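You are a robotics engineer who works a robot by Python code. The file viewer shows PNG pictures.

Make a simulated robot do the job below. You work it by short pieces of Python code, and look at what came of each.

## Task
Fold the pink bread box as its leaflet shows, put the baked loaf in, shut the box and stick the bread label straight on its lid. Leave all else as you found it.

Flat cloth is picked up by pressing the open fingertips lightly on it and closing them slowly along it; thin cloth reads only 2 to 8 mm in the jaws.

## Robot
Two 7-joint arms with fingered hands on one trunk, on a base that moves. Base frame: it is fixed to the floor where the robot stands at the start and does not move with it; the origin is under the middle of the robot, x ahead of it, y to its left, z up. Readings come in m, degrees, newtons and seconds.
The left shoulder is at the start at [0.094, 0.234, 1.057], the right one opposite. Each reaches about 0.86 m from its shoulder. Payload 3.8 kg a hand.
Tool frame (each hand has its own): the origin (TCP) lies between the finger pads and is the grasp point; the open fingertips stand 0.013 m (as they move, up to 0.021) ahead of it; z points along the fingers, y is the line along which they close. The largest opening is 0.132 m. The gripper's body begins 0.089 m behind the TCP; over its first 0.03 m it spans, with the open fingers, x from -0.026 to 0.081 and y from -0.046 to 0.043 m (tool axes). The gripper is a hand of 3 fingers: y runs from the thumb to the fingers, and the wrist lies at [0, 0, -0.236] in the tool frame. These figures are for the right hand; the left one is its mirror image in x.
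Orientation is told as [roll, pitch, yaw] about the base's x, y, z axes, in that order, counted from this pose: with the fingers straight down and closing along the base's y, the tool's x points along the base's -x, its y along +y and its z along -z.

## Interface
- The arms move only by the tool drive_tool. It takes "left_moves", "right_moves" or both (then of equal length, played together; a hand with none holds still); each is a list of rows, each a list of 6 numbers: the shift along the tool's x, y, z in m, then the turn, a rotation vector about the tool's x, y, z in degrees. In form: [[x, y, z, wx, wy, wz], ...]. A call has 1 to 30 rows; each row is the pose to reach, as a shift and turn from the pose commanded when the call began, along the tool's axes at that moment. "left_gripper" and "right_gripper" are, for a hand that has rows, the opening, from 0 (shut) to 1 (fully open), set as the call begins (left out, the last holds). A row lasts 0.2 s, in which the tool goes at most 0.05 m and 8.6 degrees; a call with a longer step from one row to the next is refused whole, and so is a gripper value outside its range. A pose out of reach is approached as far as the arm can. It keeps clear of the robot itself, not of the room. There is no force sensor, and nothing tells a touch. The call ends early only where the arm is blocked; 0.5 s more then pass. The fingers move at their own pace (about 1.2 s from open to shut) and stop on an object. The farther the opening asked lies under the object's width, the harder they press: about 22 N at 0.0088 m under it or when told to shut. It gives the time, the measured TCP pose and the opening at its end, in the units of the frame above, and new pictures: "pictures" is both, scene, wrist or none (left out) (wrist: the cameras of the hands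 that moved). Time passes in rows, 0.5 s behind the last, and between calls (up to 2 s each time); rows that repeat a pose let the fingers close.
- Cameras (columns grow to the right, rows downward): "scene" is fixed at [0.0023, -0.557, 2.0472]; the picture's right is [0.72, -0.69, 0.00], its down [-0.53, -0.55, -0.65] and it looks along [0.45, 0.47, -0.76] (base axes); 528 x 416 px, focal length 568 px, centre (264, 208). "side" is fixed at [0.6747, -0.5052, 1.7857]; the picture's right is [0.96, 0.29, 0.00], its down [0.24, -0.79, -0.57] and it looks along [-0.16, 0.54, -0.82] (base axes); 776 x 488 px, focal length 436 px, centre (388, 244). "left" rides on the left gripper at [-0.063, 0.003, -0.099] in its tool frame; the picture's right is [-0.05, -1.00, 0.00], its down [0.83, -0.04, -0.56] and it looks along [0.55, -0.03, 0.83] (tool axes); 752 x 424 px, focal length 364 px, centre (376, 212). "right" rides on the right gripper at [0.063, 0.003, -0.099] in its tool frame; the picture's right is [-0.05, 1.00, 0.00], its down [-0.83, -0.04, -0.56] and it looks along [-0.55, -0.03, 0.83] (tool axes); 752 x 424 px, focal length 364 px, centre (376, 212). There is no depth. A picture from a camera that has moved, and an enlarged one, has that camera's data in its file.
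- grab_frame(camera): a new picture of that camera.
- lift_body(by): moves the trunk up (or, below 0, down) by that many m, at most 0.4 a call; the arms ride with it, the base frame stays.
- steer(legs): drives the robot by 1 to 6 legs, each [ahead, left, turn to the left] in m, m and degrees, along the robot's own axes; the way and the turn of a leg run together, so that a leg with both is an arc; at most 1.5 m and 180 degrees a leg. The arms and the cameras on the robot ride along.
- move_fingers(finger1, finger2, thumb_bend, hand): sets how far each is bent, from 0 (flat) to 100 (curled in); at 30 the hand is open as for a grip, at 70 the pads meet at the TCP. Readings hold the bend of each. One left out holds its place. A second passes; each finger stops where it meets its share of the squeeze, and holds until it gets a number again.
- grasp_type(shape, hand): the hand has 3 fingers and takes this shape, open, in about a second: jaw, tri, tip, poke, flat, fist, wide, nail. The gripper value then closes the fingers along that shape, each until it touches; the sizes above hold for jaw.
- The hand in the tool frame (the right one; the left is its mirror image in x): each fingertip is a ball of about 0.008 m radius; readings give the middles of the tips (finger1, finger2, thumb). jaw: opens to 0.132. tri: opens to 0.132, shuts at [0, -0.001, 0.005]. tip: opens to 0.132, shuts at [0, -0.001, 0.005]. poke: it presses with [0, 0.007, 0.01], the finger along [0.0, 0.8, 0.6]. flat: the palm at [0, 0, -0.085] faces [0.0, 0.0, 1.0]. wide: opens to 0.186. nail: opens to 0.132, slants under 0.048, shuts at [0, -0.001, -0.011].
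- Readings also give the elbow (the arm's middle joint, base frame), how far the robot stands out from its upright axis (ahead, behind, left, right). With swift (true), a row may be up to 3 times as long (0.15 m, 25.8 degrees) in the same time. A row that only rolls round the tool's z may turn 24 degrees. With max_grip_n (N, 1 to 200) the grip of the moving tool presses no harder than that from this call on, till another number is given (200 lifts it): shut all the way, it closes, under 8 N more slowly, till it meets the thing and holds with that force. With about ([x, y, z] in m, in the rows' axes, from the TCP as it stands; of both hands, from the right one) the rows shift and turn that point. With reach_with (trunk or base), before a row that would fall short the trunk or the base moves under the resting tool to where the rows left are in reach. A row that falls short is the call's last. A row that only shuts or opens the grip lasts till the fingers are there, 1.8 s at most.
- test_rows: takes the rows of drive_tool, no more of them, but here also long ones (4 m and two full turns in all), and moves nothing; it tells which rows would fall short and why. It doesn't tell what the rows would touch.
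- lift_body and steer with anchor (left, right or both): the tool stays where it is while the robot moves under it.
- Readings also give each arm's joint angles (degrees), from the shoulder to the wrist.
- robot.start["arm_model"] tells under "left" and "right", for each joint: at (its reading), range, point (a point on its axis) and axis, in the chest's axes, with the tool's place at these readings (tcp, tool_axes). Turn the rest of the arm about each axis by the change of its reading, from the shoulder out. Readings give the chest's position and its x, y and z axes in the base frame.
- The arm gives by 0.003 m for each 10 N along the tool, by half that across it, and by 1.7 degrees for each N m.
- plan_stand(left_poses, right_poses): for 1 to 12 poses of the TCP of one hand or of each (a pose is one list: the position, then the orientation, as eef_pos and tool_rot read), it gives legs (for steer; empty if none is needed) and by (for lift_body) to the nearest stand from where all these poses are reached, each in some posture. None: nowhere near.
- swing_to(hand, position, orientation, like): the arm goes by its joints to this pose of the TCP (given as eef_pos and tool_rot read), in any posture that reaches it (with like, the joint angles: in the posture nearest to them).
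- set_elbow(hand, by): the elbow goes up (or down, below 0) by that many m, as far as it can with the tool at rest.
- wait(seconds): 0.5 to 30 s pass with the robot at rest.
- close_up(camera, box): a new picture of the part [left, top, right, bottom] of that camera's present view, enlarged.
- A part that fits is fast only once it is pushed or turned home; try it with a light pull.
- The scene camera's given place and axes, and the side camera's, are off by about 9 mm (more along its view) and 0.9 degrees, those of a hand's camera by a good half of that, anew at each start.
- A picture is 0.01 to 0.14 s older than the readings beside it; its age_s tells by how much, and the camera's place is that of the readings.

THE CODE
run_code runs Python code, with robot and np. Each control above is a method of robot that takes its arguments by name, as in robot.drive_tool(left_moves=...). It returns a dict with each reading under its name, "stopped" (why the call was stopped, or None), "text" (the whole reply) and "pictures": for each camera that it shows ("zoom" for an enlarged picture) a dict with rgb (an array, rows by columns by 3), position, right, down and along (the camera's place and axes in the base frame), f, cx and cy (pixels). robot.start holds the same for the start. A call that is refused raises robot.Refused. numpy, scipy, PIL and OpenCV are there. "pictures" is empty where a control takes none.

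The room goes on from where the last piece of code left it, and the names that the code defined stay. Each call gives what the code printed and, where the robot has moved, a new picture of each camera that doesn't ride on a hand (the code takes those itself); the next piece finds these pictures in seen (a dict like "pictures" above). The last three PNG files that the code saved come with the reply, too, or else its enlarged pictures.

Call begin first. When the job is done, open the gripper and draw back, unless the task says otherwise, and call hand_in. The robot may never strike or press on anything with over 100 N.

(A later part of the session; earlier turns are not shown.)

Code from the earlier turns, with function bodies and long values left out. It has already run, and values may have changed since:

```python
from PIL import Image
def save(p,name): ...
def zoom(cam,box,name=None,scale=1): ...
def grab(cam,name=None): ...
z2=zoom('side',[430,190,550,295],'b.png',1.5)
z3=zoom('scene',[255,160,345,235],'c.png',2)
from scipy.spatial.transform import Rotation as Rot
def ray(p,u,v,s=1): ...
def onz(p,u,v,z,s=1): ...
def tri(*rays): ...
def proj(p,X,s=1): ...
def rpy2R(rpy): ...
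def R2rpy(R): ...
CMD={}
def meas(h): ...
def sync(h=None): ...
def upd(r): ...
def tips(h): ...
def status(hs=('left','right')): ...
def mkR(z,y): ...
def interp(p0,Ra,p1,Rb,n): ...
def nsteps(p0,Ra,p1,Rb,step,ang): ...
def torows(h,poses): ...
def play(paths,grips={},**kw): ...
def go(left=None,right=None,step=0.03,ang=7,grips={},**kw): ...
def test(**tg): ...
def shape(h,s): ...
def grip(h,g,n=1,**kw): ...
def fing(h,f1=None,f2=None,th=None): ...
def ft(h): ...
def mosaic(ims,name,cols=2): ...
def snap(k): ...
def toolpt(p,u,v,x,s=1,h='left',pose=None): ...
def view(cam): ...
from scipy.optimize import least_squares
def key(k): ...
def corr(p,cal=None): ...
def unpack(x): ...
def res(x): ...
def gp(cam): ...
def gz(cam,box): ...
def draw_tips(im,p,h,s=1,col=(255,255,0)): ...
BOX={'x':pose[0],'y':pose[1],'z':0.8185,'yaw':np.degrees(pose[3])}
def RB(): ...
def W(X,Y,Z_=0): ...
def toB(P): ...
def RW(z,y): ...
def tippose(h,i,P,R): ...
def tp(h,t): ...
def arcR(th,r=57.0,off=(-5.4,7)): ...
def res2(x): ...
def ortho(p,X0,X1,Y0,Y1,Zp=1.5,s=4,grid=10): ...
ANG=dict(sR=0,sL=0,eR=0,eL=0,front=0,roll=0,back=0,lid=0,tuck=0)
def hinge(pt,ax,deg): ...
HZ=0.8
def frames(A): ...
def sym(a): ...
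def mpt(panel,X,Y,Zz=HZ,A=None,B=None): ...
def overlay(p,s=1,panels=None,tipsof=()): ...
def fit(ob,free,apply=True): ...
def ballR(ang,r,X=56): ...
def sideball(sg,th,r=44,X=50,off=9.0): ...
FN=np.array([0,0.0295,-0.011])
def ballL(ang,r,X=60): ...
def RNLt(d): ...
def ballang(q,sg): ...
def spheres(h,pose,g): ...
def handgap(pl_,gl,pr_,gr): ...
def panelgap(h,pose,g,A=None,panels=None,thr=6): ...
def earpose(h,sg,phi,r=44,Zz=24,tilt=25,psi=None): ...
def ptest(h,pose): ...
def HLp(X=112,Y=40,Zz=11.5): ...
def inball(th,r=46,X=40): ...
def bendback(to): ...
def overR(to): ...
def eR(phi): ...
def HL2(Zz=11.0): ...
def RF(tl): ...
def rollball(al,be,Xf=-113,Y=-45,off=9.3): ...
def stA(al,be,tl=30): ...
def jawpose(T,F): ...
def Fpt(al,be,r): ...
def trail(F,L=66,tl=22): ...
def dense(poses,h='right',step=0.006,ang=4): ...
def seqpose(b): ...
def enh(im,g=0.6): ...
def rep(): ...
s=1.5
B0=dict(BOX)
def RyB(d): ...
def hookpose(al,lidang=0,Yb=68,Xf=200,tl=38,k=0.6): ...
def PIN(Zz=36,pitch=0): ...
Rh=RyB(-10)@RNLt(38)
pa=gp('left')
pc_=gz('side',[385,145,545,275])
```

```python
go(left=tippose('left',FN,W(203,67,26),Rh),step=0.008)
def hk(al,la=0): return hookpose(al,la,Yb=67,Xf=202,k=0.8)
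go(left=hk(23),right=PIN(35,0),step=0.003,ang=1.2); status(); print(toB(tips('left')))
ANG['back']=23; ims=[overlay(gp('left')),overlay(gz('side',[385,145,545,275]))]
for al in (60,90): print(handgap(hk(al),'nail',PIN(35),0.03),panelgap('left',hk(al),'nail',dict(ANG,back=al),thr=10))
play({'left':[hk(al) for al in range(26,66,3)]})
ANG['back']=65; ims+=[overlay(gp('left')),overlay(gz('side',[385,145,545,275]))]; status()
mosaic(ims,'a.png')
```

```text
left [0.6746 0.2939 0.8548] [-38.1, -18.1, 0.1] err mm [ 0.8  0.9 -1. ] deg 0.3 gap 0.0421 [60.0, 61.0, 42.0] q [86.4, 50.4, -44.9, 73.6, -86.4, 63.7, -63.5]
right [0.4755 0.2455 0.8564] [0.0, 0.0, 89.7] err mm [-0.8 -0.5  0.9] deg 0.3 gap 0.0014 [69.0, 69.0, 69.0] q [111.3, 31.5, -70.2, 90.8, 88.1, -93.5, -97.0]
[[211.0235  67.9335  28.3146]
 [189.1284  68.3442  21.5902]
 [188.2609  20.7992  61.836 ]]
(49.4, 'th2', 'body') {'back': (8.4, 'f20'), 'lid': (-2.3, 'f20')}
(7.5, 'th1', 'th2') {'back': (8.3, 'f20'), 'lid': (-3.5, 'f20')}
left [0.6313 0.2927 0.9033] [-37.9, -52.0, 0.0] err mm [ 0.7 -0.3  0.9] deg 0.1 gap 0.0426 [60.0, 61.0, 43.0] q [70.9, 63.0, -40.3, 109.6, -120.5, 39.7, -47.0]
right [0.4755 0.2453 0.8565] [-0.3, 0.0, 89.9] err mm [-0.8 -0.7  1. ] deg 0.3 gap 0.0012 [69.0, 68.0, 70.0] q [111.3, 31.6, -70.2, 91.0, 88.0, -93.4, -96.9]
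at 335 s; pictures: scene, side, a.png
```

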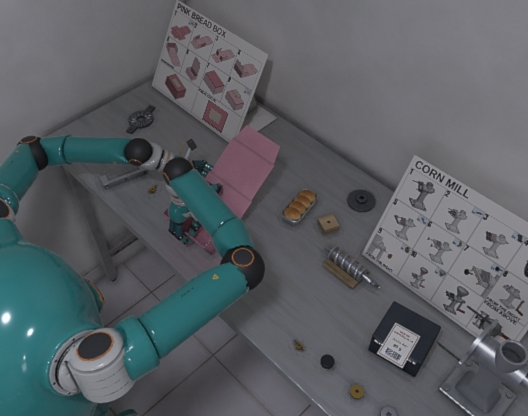

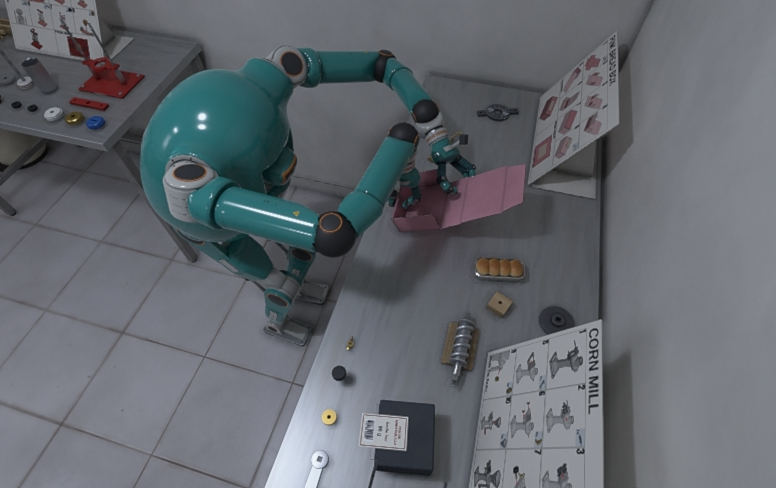

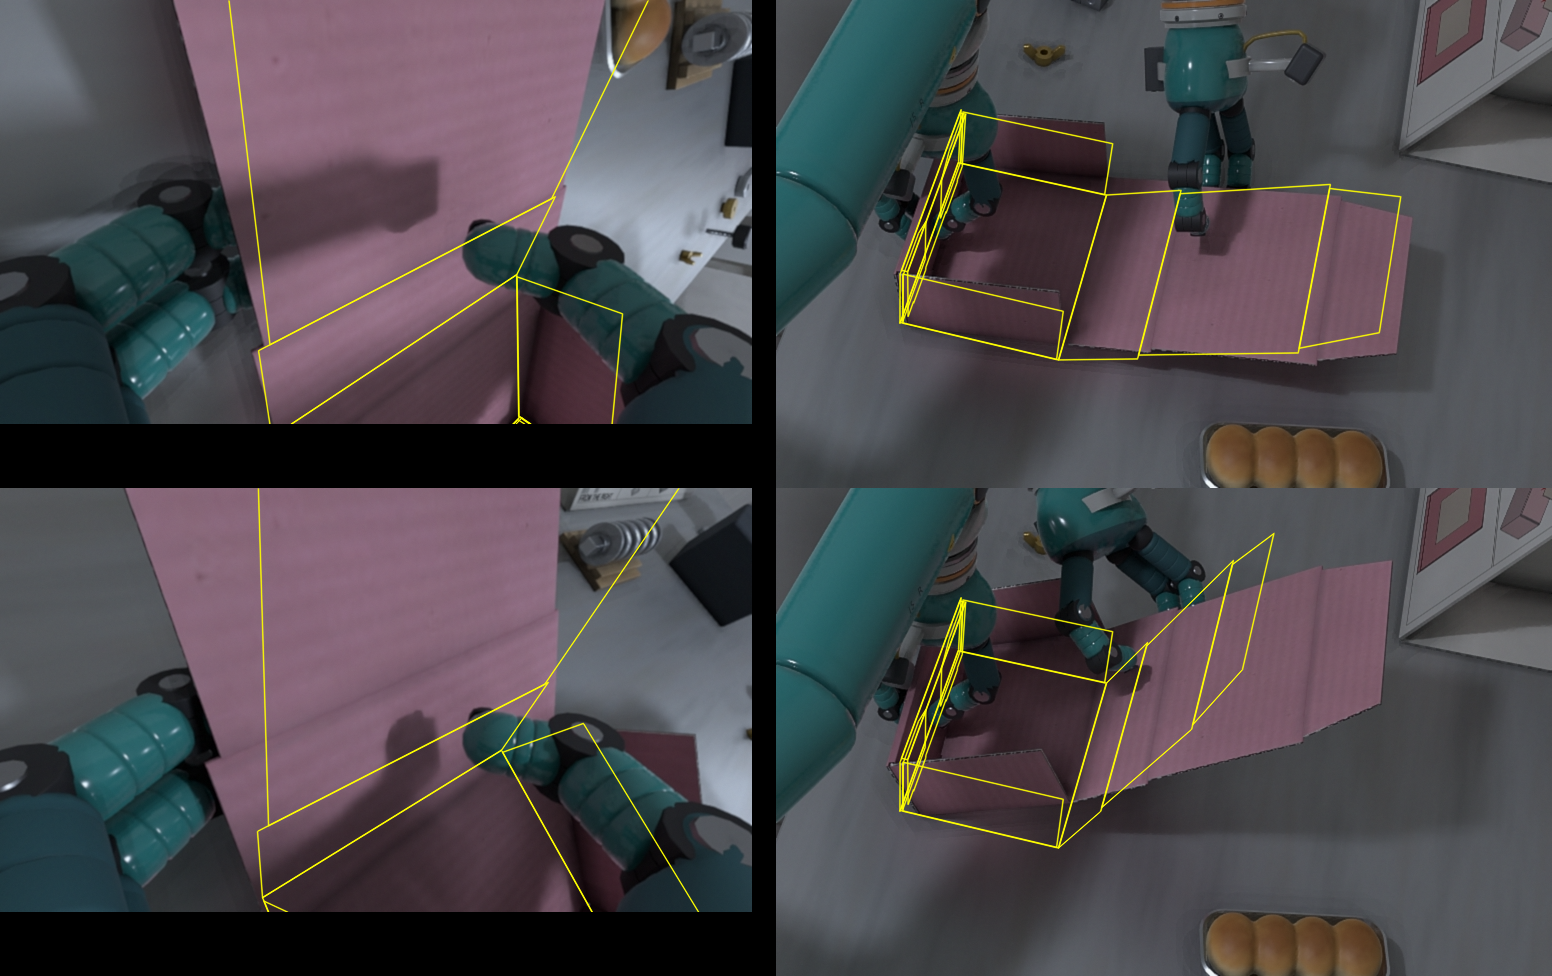

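```python
play({'left':[hookpose(al,0,Yb=np.interp(al,[23,65],[61,67]),Xf=202,k=0.8) for al in range(62,22,-3)]})
def HR3(Zz=6.5,X=85,Y=-42): t=np.radians(30); return tippose('right',np.array([0,0.001,0.004]),W(X,Y,Zz),RW([np.sin(t),0,-np.cos(t)],[-1,0,0]))
def hk(al,la=0): return hookpose(al,la,Yb=np.interp(al,[23,65],[61,67]),Xf=202,k=0.8)
print(panelgap('right',HR3(),0,dict(ANG,back=90),thr=12),handgap(hk(90),'nail',HR3(),0))
grip('right',0.2,3)
ims=[gp('left')['rgb'],overlay(gz('side',[385,145,545,275]))]
go(right=PIN(95),step=0.015)
ims+=[gp('left')['rgb'],overlay(gz('side',[385,145,545,275]))]
mosaic(ims,'a.png')
```

```text
{'base': (-4.3, 'f10'), 'front': (9.1, 'f12'), 'strip': (4.7, 'f12'), 'roll': (4.7, 'f12'), 'back': (8.9, 'th1'), 'lid': (7.3, 'th2'), 'eR': (7.4, 'f12'), 'table': (-2.7, 'f10')} (7.3, 'th1', 'dummy')
at 341 s; pictures: scene, side, a.png
```

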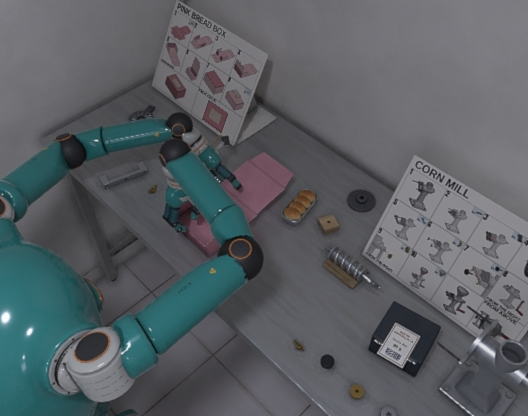

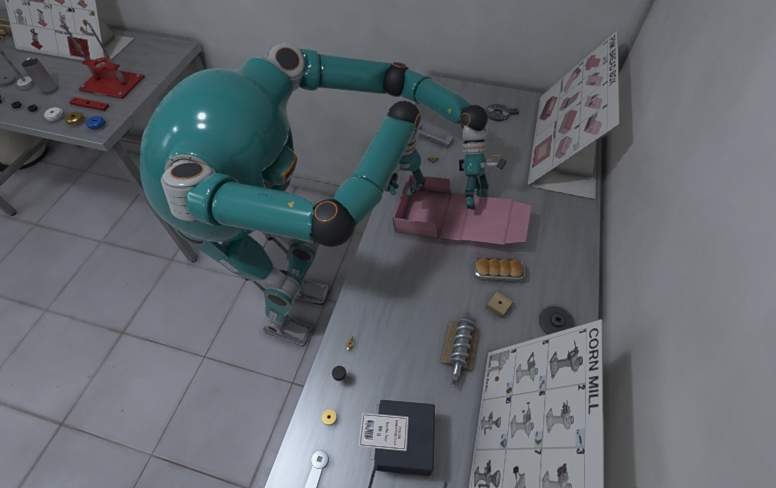

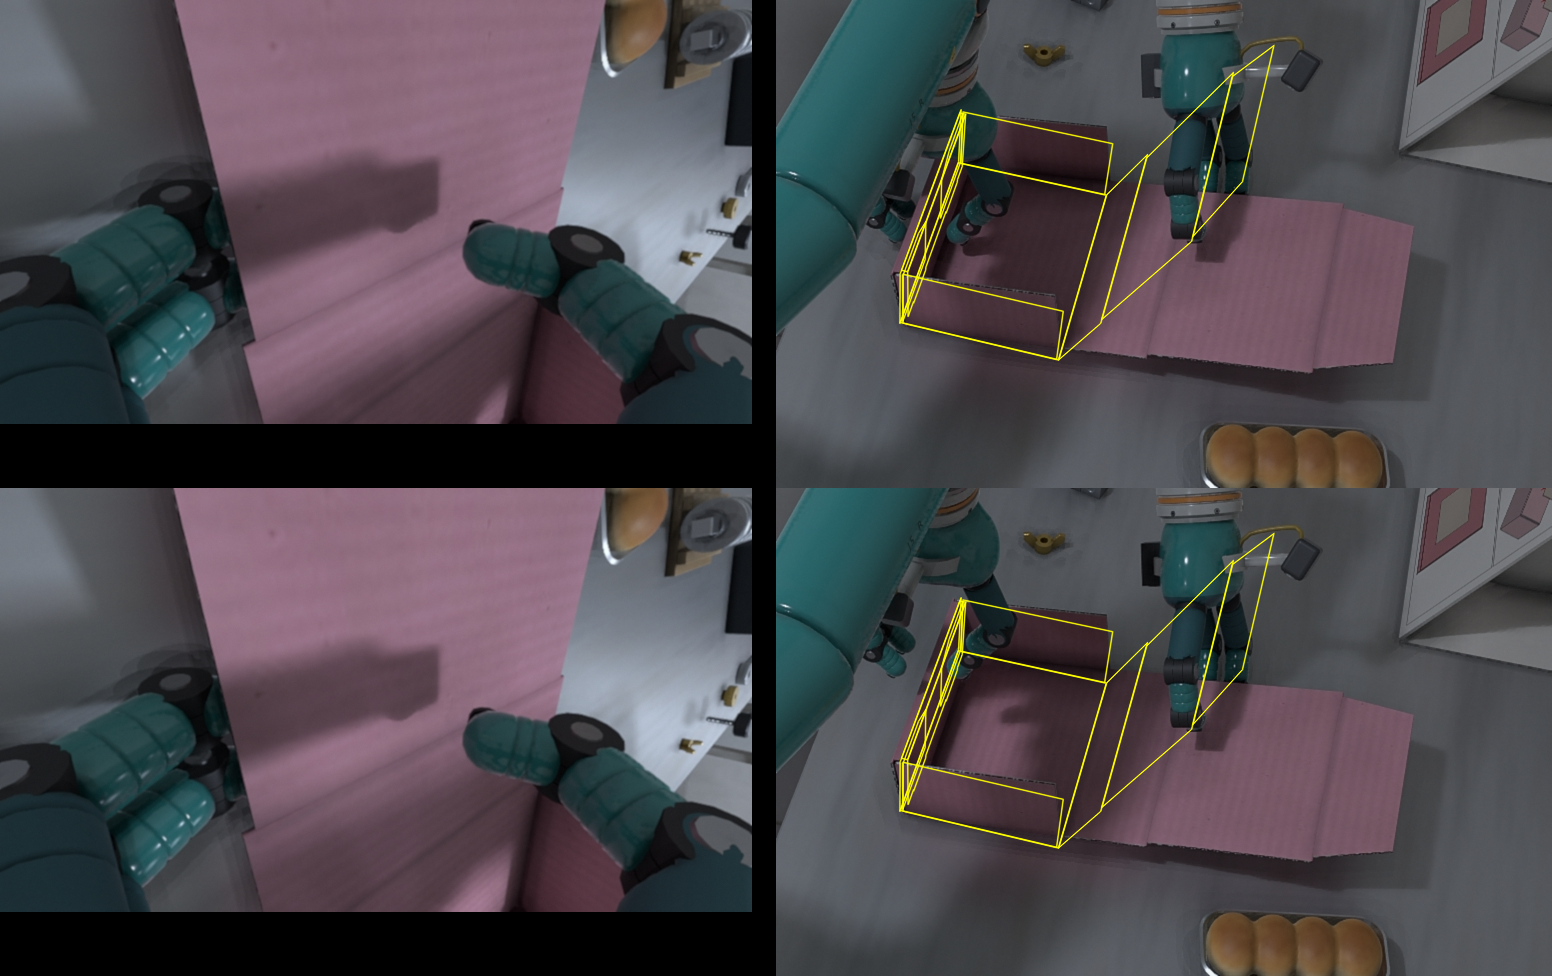

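```python
def HR3(Zz=6.5,X=84,Y=-48,tl=26): t=np.radians(tl); return tippose('right',np.array([0,0.001,0.004]),W(X,Y,Zz),RW([np.sin(t),0,-np.cos(t)],[-1,0,0]))
print(panelgap('right',HR3(),0,dict(ANG,back=90),thr=12),handgap(hk(90),'nail',HR3(),0))
go(right=HR3(95),grips={'right':0},max_grip_n=8); go(right=HR3(35),step=0.015); go(right=HR3(),step=0.004); status(['right'])
play({'left':[hk(al) for al in range(26,66,3)]})
ANG['back']=65; pa=gp('left'); pb=gp('right'); pc_=gz('side',[385,145,545,275]); status()
mosaic([overlay(pa),overlay(pb),overlay(pc_),overlay(gz('scene',[150,110,300,270]))],'a.png')
```

```text
{'base': (-4.2, 'f10'), 'strip': (9.1, 'f12'), 'roll': (9.1, 'f12'), 'back': (5.9, 'th1'), 'lid': (3.9, 'th2'), 'sR': (10.2, 'f12'), 'eR': (11.9, 'f12'), 'table': (-2.6, 'f10')} (8.8, 'th1', 'dummy')
right [0.5598 0.2073 0.835 ] [-26.0, -0.2, 89.6] err mm [-1.3 -0.7  4. ] deg 0.4 gap 0.0 [72.0, 72.0, 70.0] q [108.9, 38.2, -78.0, 100.2, 61.1, -83.8, -91.5]
left [0.6306 0.292  0.9029] [-37.9, -52.0, 0.1] err mm [-0.  -1.   0.5] deg 0.2 gap 0.0424 [60.0, 61.0, 43.0] q [71.3, 63.5, -42.0, 109.6, -121.6, 38.6, -45.5]
right [0.5597 0.2078 0.8349] [-26.0, -0.2, 89.7] err mm [-1.4 -0.2  3.9] deg 0.4 gap 0.0 [72.0, 72.0, 70.0] q [108.9, 38.2, -78.0, 100.3, 61.1, -83.7, -91.6]
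at 349 s; pictures: scene, side, a.png
```

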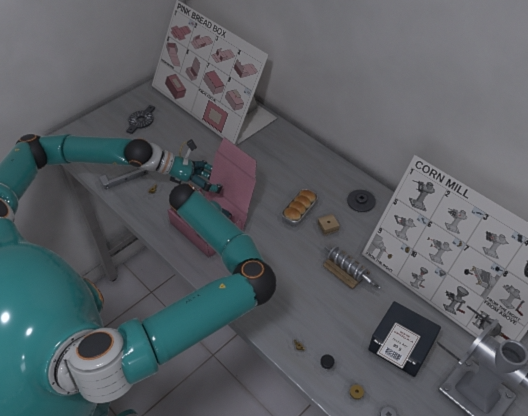

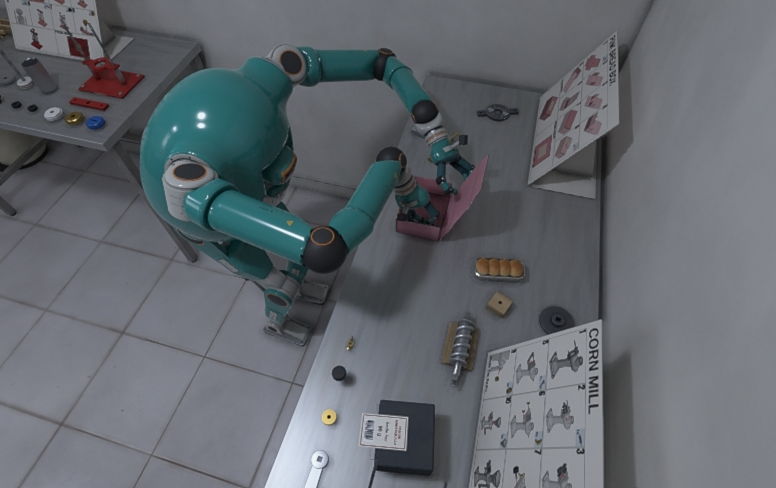

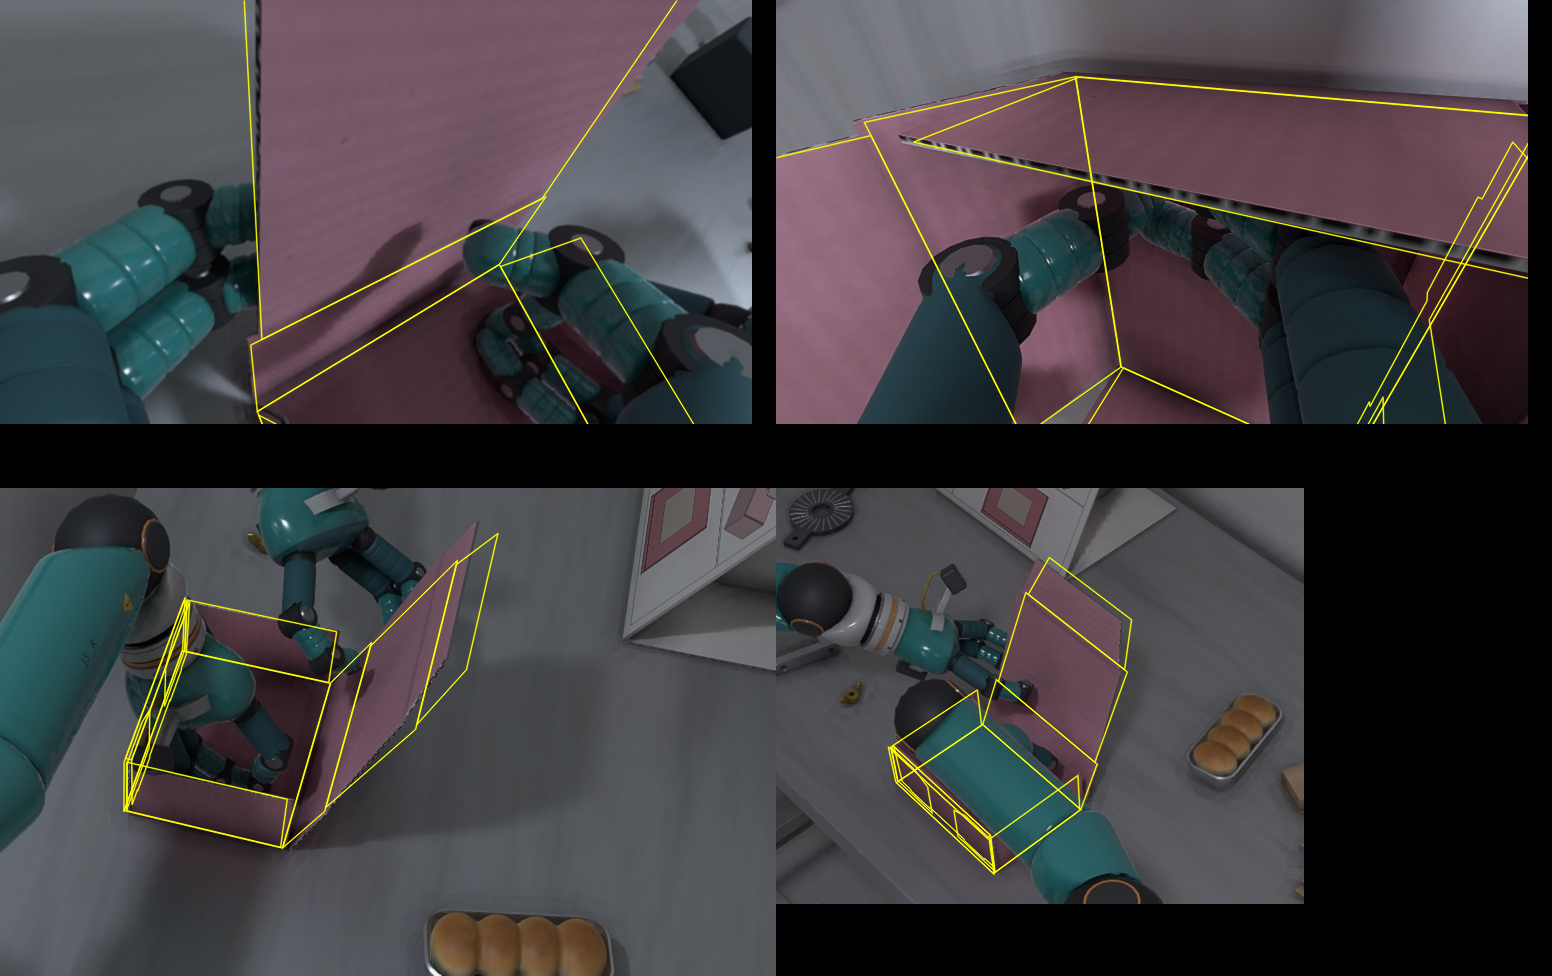

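```python
BOX['x']+=0.001
def hk2(al): return hookpose(al,0,Yb=69,Xf=np.interp(al,[65,90],[202,194]),k=np.interp(al,[65,90],[0.8,0.68]),tl=np.interp(al,[65,90],[38,42]))
for al in (70,80,87): print(handgap(hk2(al),'nail',CMD['right'],0),panelgap('left',hk2(al),'nail',dict(ANG,back=al+2),thr=10))
```

```text
(36.9, 'th1', 'body') {'back': (7.8, 'f20'), 'lid': (-0.5, 'f20')}
(27.5, 'th2', 'dummy') {'back': (4.7, 'f20'), 'lid': (-1.8, 'f20')}
(21.2, 'th1', 'dummy') {'back': (2.7, 'f20'), 'lid': (-2.7, 'f20'), 'sL': (5.9, 'f20')}
at 349 s; pictures: none, as the robot has not moved
```

```python
play({'left':[hk2(al) for al in list(range(67,87,2))]}); status()
ANG.update(back=88,lid=4); pa=gp('left'); pb=gp('right'); pc_=gz('side',[385,145,495,255])
mosaic([overlay(pa),overlay(pb),overlay(pc_),enh(pb['rgb'])],'a.png')
```

```text
left [0.6005 0.2947 0.9066] [-41.0, -59.7, 0.0] err mm [ 0.1 -0.9 -0.3] deg 0.2 gap 0.0427 [60.0, 60.0, 43.0] q [62.7, 65.7, -38.1, 116.7, -130.2, 31.7, -44.5]
right [0.5597 0.2078 0.8349] [-26.0, -0.2, 89.7] err mm [-1.4 -0.2  3.9] deg 0.4 gap 0.0 [72.0, 72.0, 70.0] q [108.9, 38.2, -78.0, 100.3, 61.1, -83.7, -91.6]
at 352 s; pictures: scene, side, a.png
```

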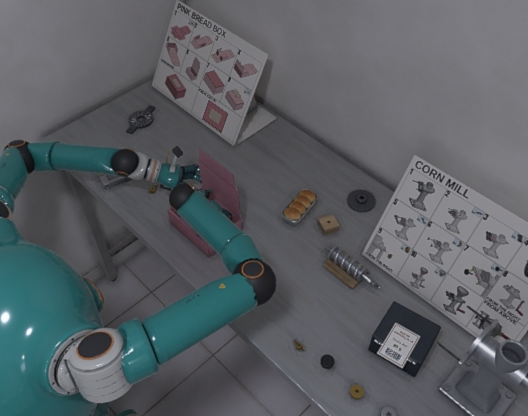

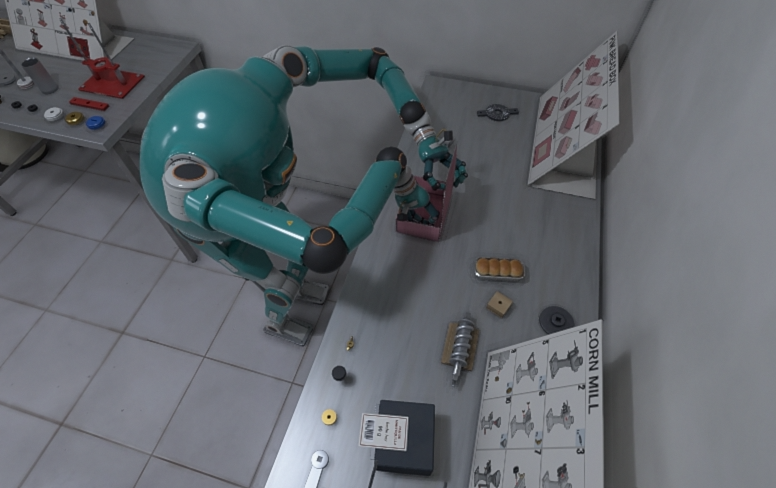

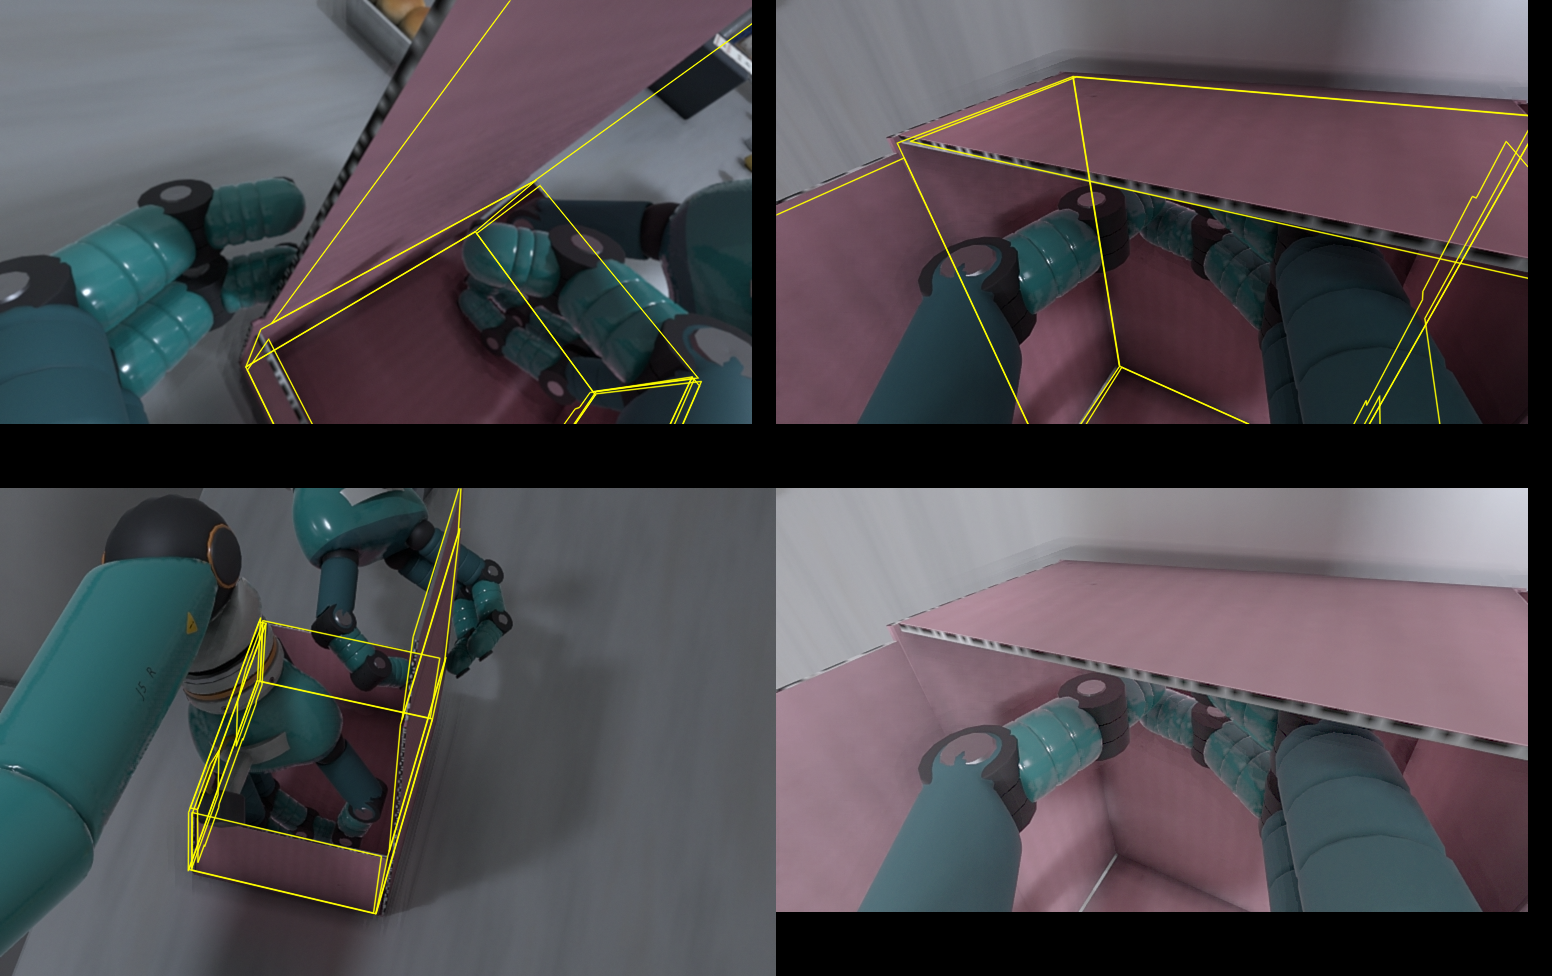

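```python
play({'left':[hk2(86),hk2(87)]}); i0=enh(gp('right')['rgb']); status()
upd(robot.wait(seconds=30))
play({'left':[hk2(al) for al in range(84,50,-3)]})
ANG.update(back=65,lid=2); pa=gp('left'); pb=gp('right'); pc_=gz('side',[385,145,515,255])
mosaic([overlay(pa),overlay(pb),overlay(pc_),i0],'a.png')
```

```text
left [0.5982 0.2955 0.9058] [-40.8, -60.6, -0.8] err mm [ 0.8 -0.1 -0.9] deg 0.4 gap 0.0429 [60.0, 61.0, 43.0] q [62.1, 65.9, -38.0, 117.2, -130.7, 30.9, -45.1]
right [0.5597 0.2078 0.8349] [-26.0, -0.2, 89.7] err mm [-1.4 -0.2  3.9] deg 0.4 gap 0.0 [72.0, 72.0, 70.0] q [108.9, 38.2, -78.0, 100.3, 61.1, -83.7, -91.6]
at 385 s; pictures: scene, side, a.png
```

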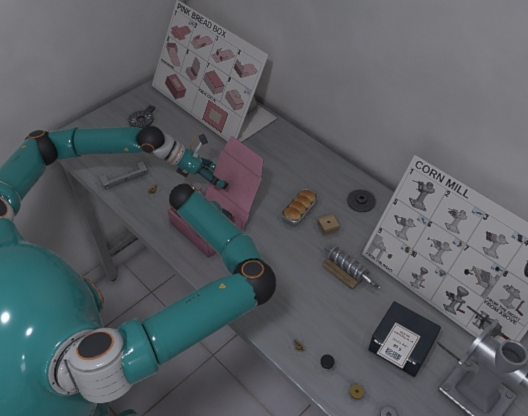

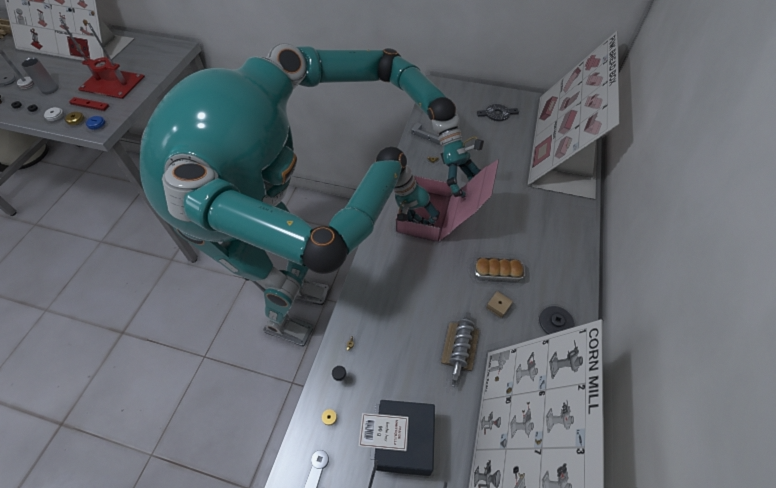

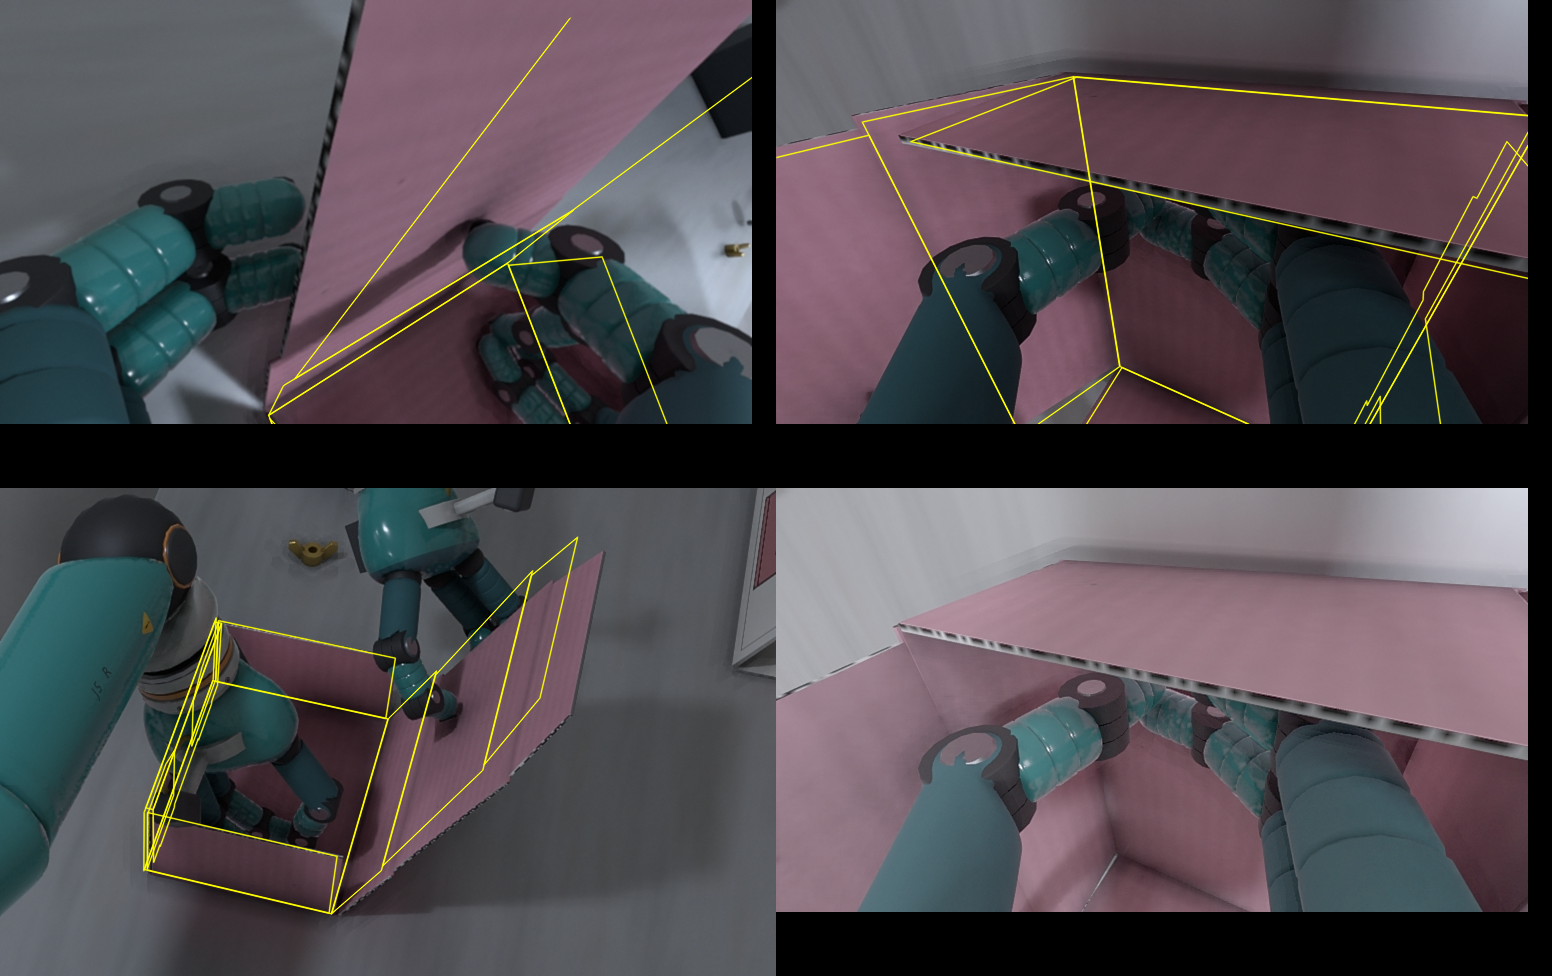

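```python
hp=hk2(58); go(left=hp,step=0.005); go(left=(hp[0]+[0,0.085,0.01],None),step=0.012)
go(left=(W(130,170,120),RW([0,-0.6,-1],[-1,0,0]))); shape('left','jaw')
pa=gp('left'); pc_=gz('side',[385,145,515,255])
Image.fromarray(overlay(pa,1.5)).save('a.png'); Image.fromarray(overlay(pc_,1.5)).save('b.png')
```

```text
at 394 s; pictures: scene, side, a.png, b.png
```

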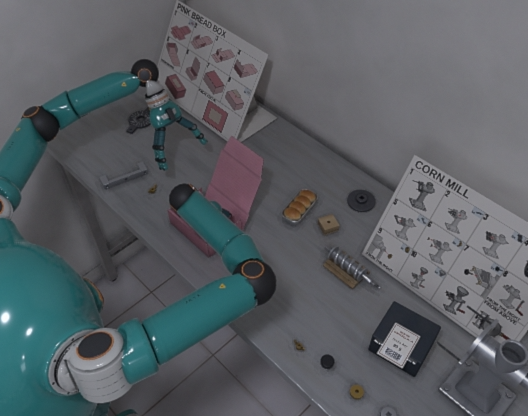

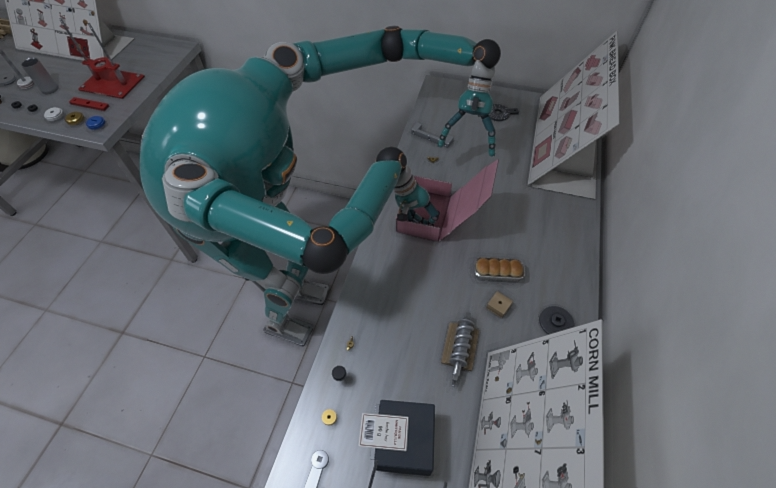

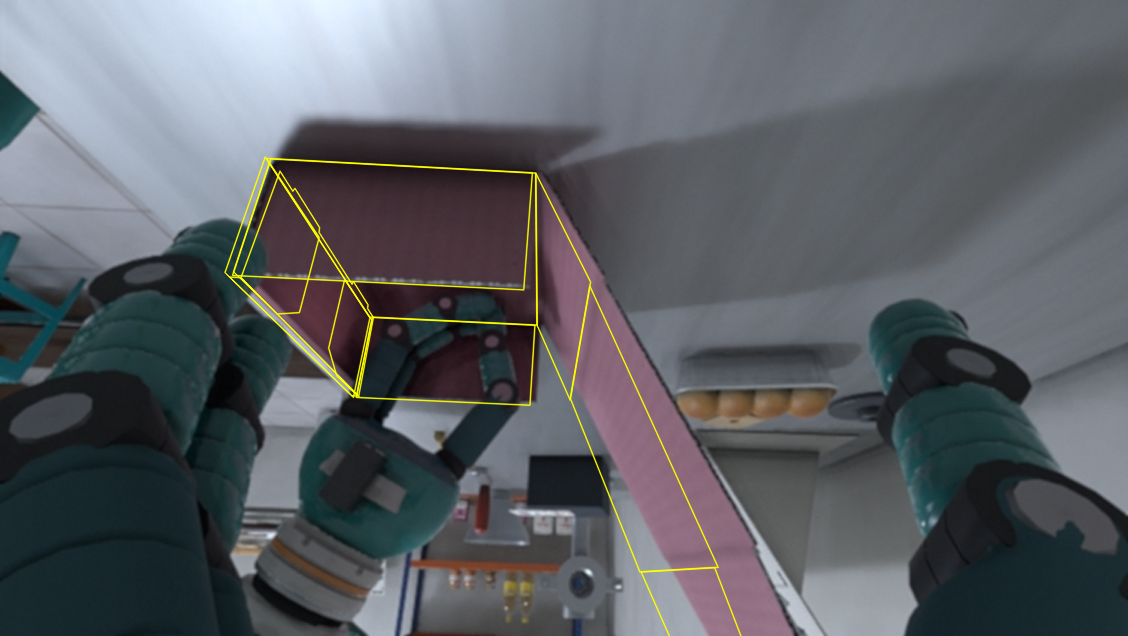

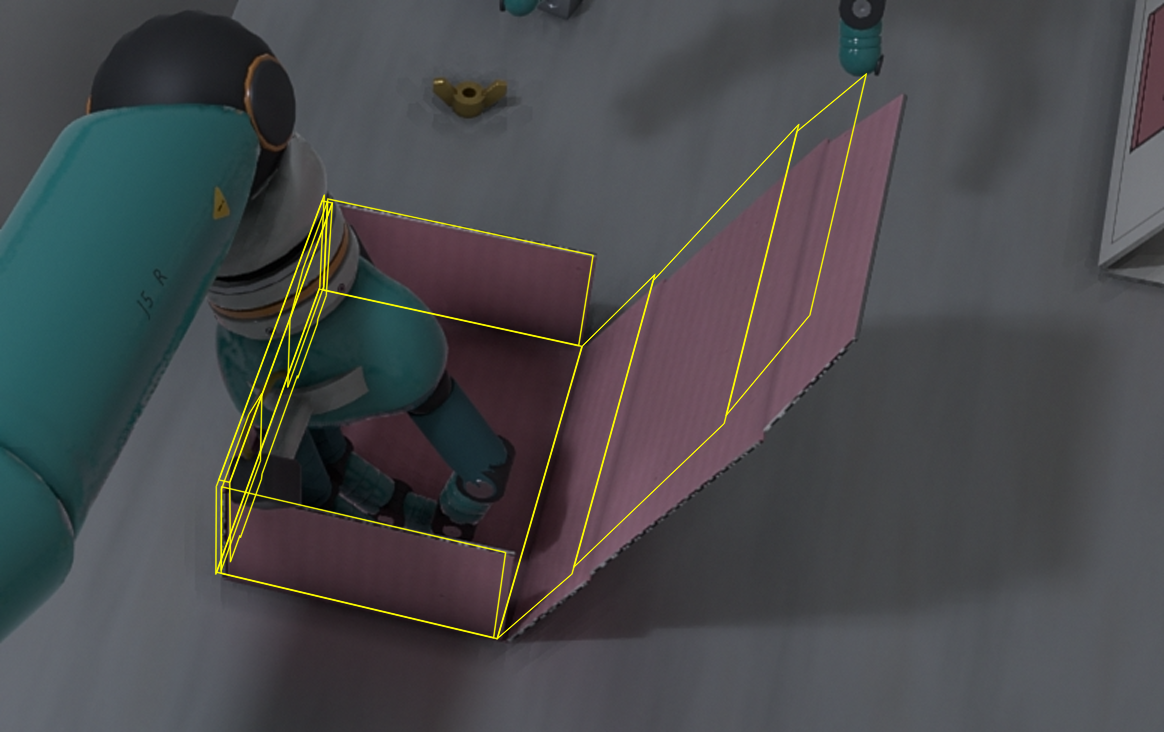

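```python
fit([(pc_,('tuck',337,61.3),(905/1.5,95/1.5)),(pc_,('tuck',337,-61.3),(856/1.5,340/1.5)),(pc_,('lid',286,-77.5),(762/1.5,440/1.5)),(pc_,('back',174,-81),(589/1.5,579/1.5)),(pc_,('sR',113,-139.6),(514/1.5,553/1.5)),(pc_,('sL',113,139.6),(594/1.5,256/1.5)),(pc_,('sR',-2,-139.6),(227/1.5,488/1.5)),(pa,('lid',286,77.5),(756/1.5,543/1.5)),(pa,('back',174,81),(605/1.5,273/1.5)),(pa,('sL',113,139.6),(525/1.5,286/1.5))],['x','y','yaw','back','lid','tuck'])
go(right=HR3(25),step=0.005); go(right=HR3(110,X=70),step=0.015)
go(right=(W(60,-150,150),RW([0,0,-1],[-1,0,0])),max_grip_n=200)
Rl=rpy2R([0,-10,13])
print(ptest('right',(np.array([0.777,0.112,0.85]),rpy2R([0,0,13]))), '|',ptest('right',(np.array([0.777,0.112,0.85]),rpy2R([0,-15,13]))))
go(right=([0.70,0.09,0.96],rpy2R([0,-10,13])),grips={'right':1.0}); status(['right'])
pb=gp('right'); save(pb,'a.png'); zb=gz('right',[250,120,520,330]); save(zb,'b.png'); zs=gz('side',[460,240,540,300]); save(zs,'c.png')
```

```text
{'x': 480.1, 'y': 255.7, 'yaw': 0.6, 'back': 59.1, 'lid': 3.6, 'tuck': 0.8} res mm [ 0.6 -0.2  0.2 -1.2  0.4  0.2  0.4  0.6 -1.3 -0.3  0.1 -0.8 -0.5  0.2  0.4  1.6 -0.   0.9 -0.2  1.2]
right hand would fall short: row 1 (row 1: the arm is stretched; short by 0.096 m and 28.0 degrees; no clear posture reaches the last pose from here; it does with the base 0.2 m ahead and 0.0 to the left; with reach_with the robot looks for a place from which the rows are in reach) | right hand would fall short: row 1 (row 1: the arm is stretched; short by 0.029 m and 8.0 degrees; no clear posture reaches the last pose from here; it does with the base 0.1 m ahead and 0.0 to the left; it does with the tool turned by [7.0, -29.0, 0.0] degrees about the base axes; with reach_with t
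right [0.6986 0.0886 0.9604] [0.3, -9.9, 12.8] err mm [-1.4 -1.4  0.4] deg 0.3 gap 0.1318 [30.0, 30.0, 30.0] q [120.3, 37.9, -69.2, 46.6, 87.2, -91.5, -67.8]
at 402 s; pictures: scene, side, a.png, b.png, c.png
```

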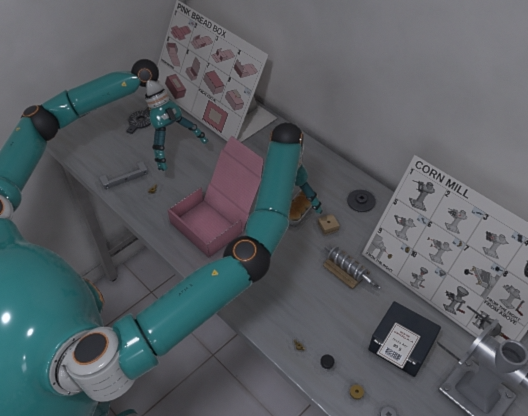

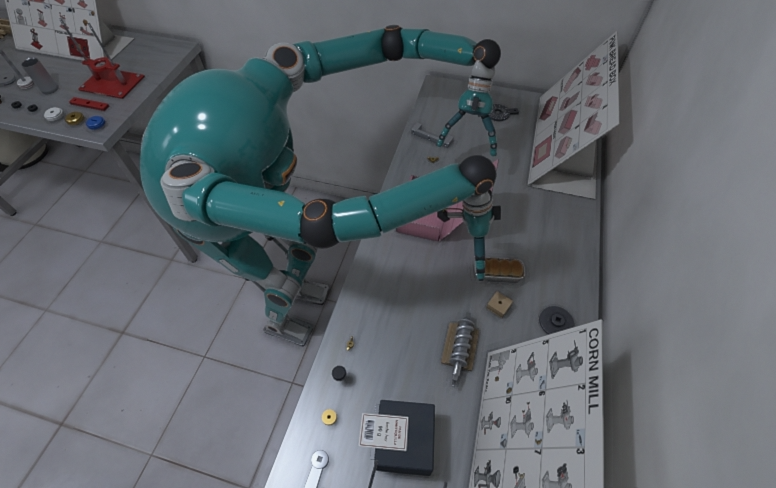

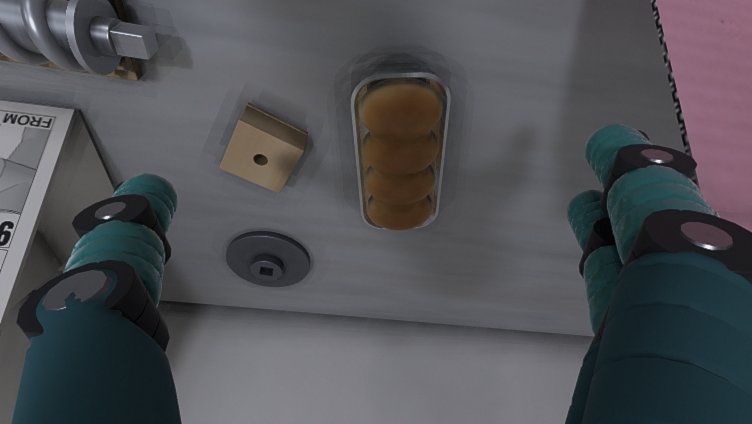

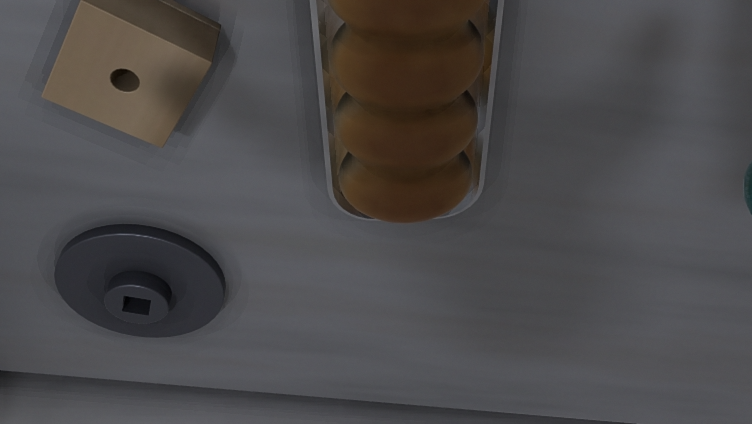

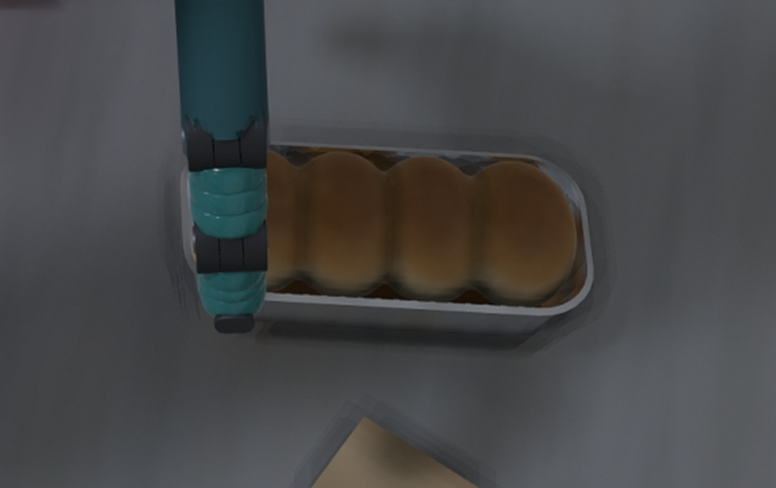

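```python
c2=corr(z2); c3=corr(z3)
def floaf(x):
    cx_,cy_,h,yaw,L,Wd=x; u=np.array([np.cos(yaw),np.sin(yaw),0]); v=np.array([-u[1],u[0],0]); c=np.array([cx_,cy_,h]); out=[]
    for p,uv,kind in [(pb,(351,105),'-v'),(pb,(361,210),'-v'),(pb,(451,100),'+v'),(pb,(438,210),'+v'),(pb,(400,72),'-u'),(c2,(540/1.5,468/1.5),'+v'),(c2,(770/1.5,481/1.5),'+v'),(c2,(540/1.5,608/1.5),'-v'),(c2,(770/1.5,619/1.5),'-v'),(c2,(476/1.5,530/1.5),'-u'),(c2,(826/1.5,560/1.5),'+u'),(c3,(626/2,561/2),'-v'),(c3,(660/2,346/2),'+u'),(c3,(390/2,660/2),'-u')]:
        d=onz(p,*uv,h)-c; s_=1 if kind[0]=='+' else -1
        out.append((d@u-s_*L/2 if kind[1]=='u' else d@v-s_*Wd/2)*1000)
    return np.array(out)
sl=least_squares(floaf,[0.77,0.11,0.85,0.22,0.125,0.055]); print(sl.x,np.degrees(sl.x[3]),sl.fun)
print(tri(ray(c2,533,520,1.5),ray(c3,440,590,2),ray(pb,400,105)))
print('wood',onz(pb,307,133,0.84),onz(pb,281,191,0.84),onz(pb,308,135,0.822))
print(robot.plan_stand(right_poses=[[0.77,0.115,0.85,0,0,13],[0.77,0.115,0.98,0,0,13],[0.55,0.256,0.85,0,0,90]])['text'])
```

```text
[0.7638 0.1176 0.8512 0.2216 0.1254 0.0582] 12.697981537831152 [ 0.2949  0.3058 -0.2459 -0.8977 -1.9266  0.6818  0.4619 -0.4702  0.3531  1.4085  0.0148 -0.4835 -0.0148  0.5181]
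(array([0.7199, 0.1077, 0.8598]), [0.002740261313053755, 0.00173536574328508, 0.0043363738631919])
wood [0.7555 0.054  0.84  ] [0.809  0.0374 0.84  ] [0.7687 0.0529 0.822 ]
legs: [[0.225, 0.0, 0.0]]
by: 0.0
at 402 s; pictures: scene, side
```

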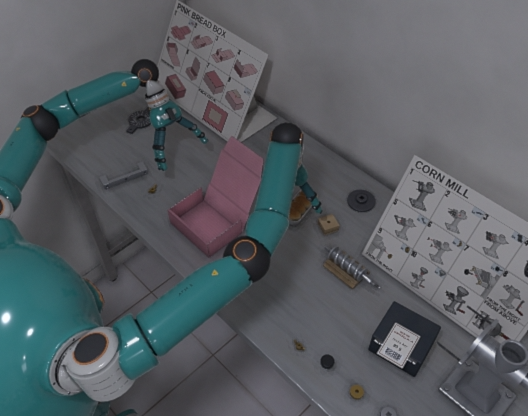

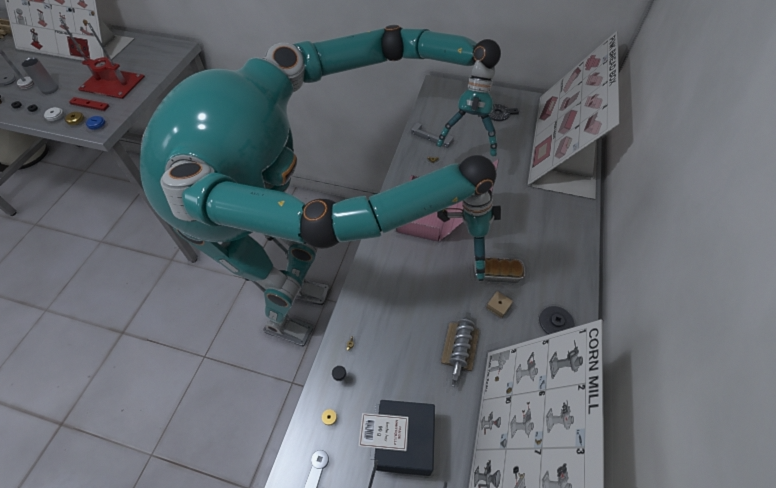

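```python
LOAF=dict(c=np.array([sl.x[0],sl.x[1]]),yaw=np.degrees(sl.x[3]))
go(right=([0.68,0.06,0.98],None),grips={'right':0.55})
go(right=([0.52,0.04,1.0],rpy2R([0,0,13])),left=([0.45,0.48,1.02],rpy2R([0,15,90])))
r=upd(robot.steer(legs=[[0.12,0,0]])); sync(); print(r['robot x, y, heading'],r['stands out'],r['chest position']); status()
print(ptest('right',(np.array([*LOAF['c'],0.846]),rpy2R([0,0,LOAF['yaw']]))),'|',ptest('right',(np.array([*LOAF['c'],0.846]),rpy2R([0,-8,LOAF['yaw']]))),'|',ptest('right',(np.array([*LOAF['c'],0.94]),rpy2R([0,-8,LOAF['yaw']]))))
```

```text
[0.1198, 0.201, -0.2] [0.57, 0.28, 0.585, 0.47] [0.161, 0.2037, 1.0787]
left [0.5706 0.4798 1.0198] [0.0, 14.9, 89.9] err mm [0. 0. 0.] deg 0.0 gap 0.1304 [30.0, 30.0, 31.0] q [95.2, 91.0, -40.9, 108.1, -63.1, 98.4, 48.4]
right [0.6396 0.04   0.9995] [-0.1, 0.0, 12.9] err mm [0. 0. 0.] deg 0.0 gap 0.0722 [48.0, 48.0, 48.0] q [115.3, 62.0, -60.2, 94.9, 101.1, -106.3, -41.4]
every row is in reach | every row is in reach | every row is in reach
at 406 s; pictures: scene, side
```

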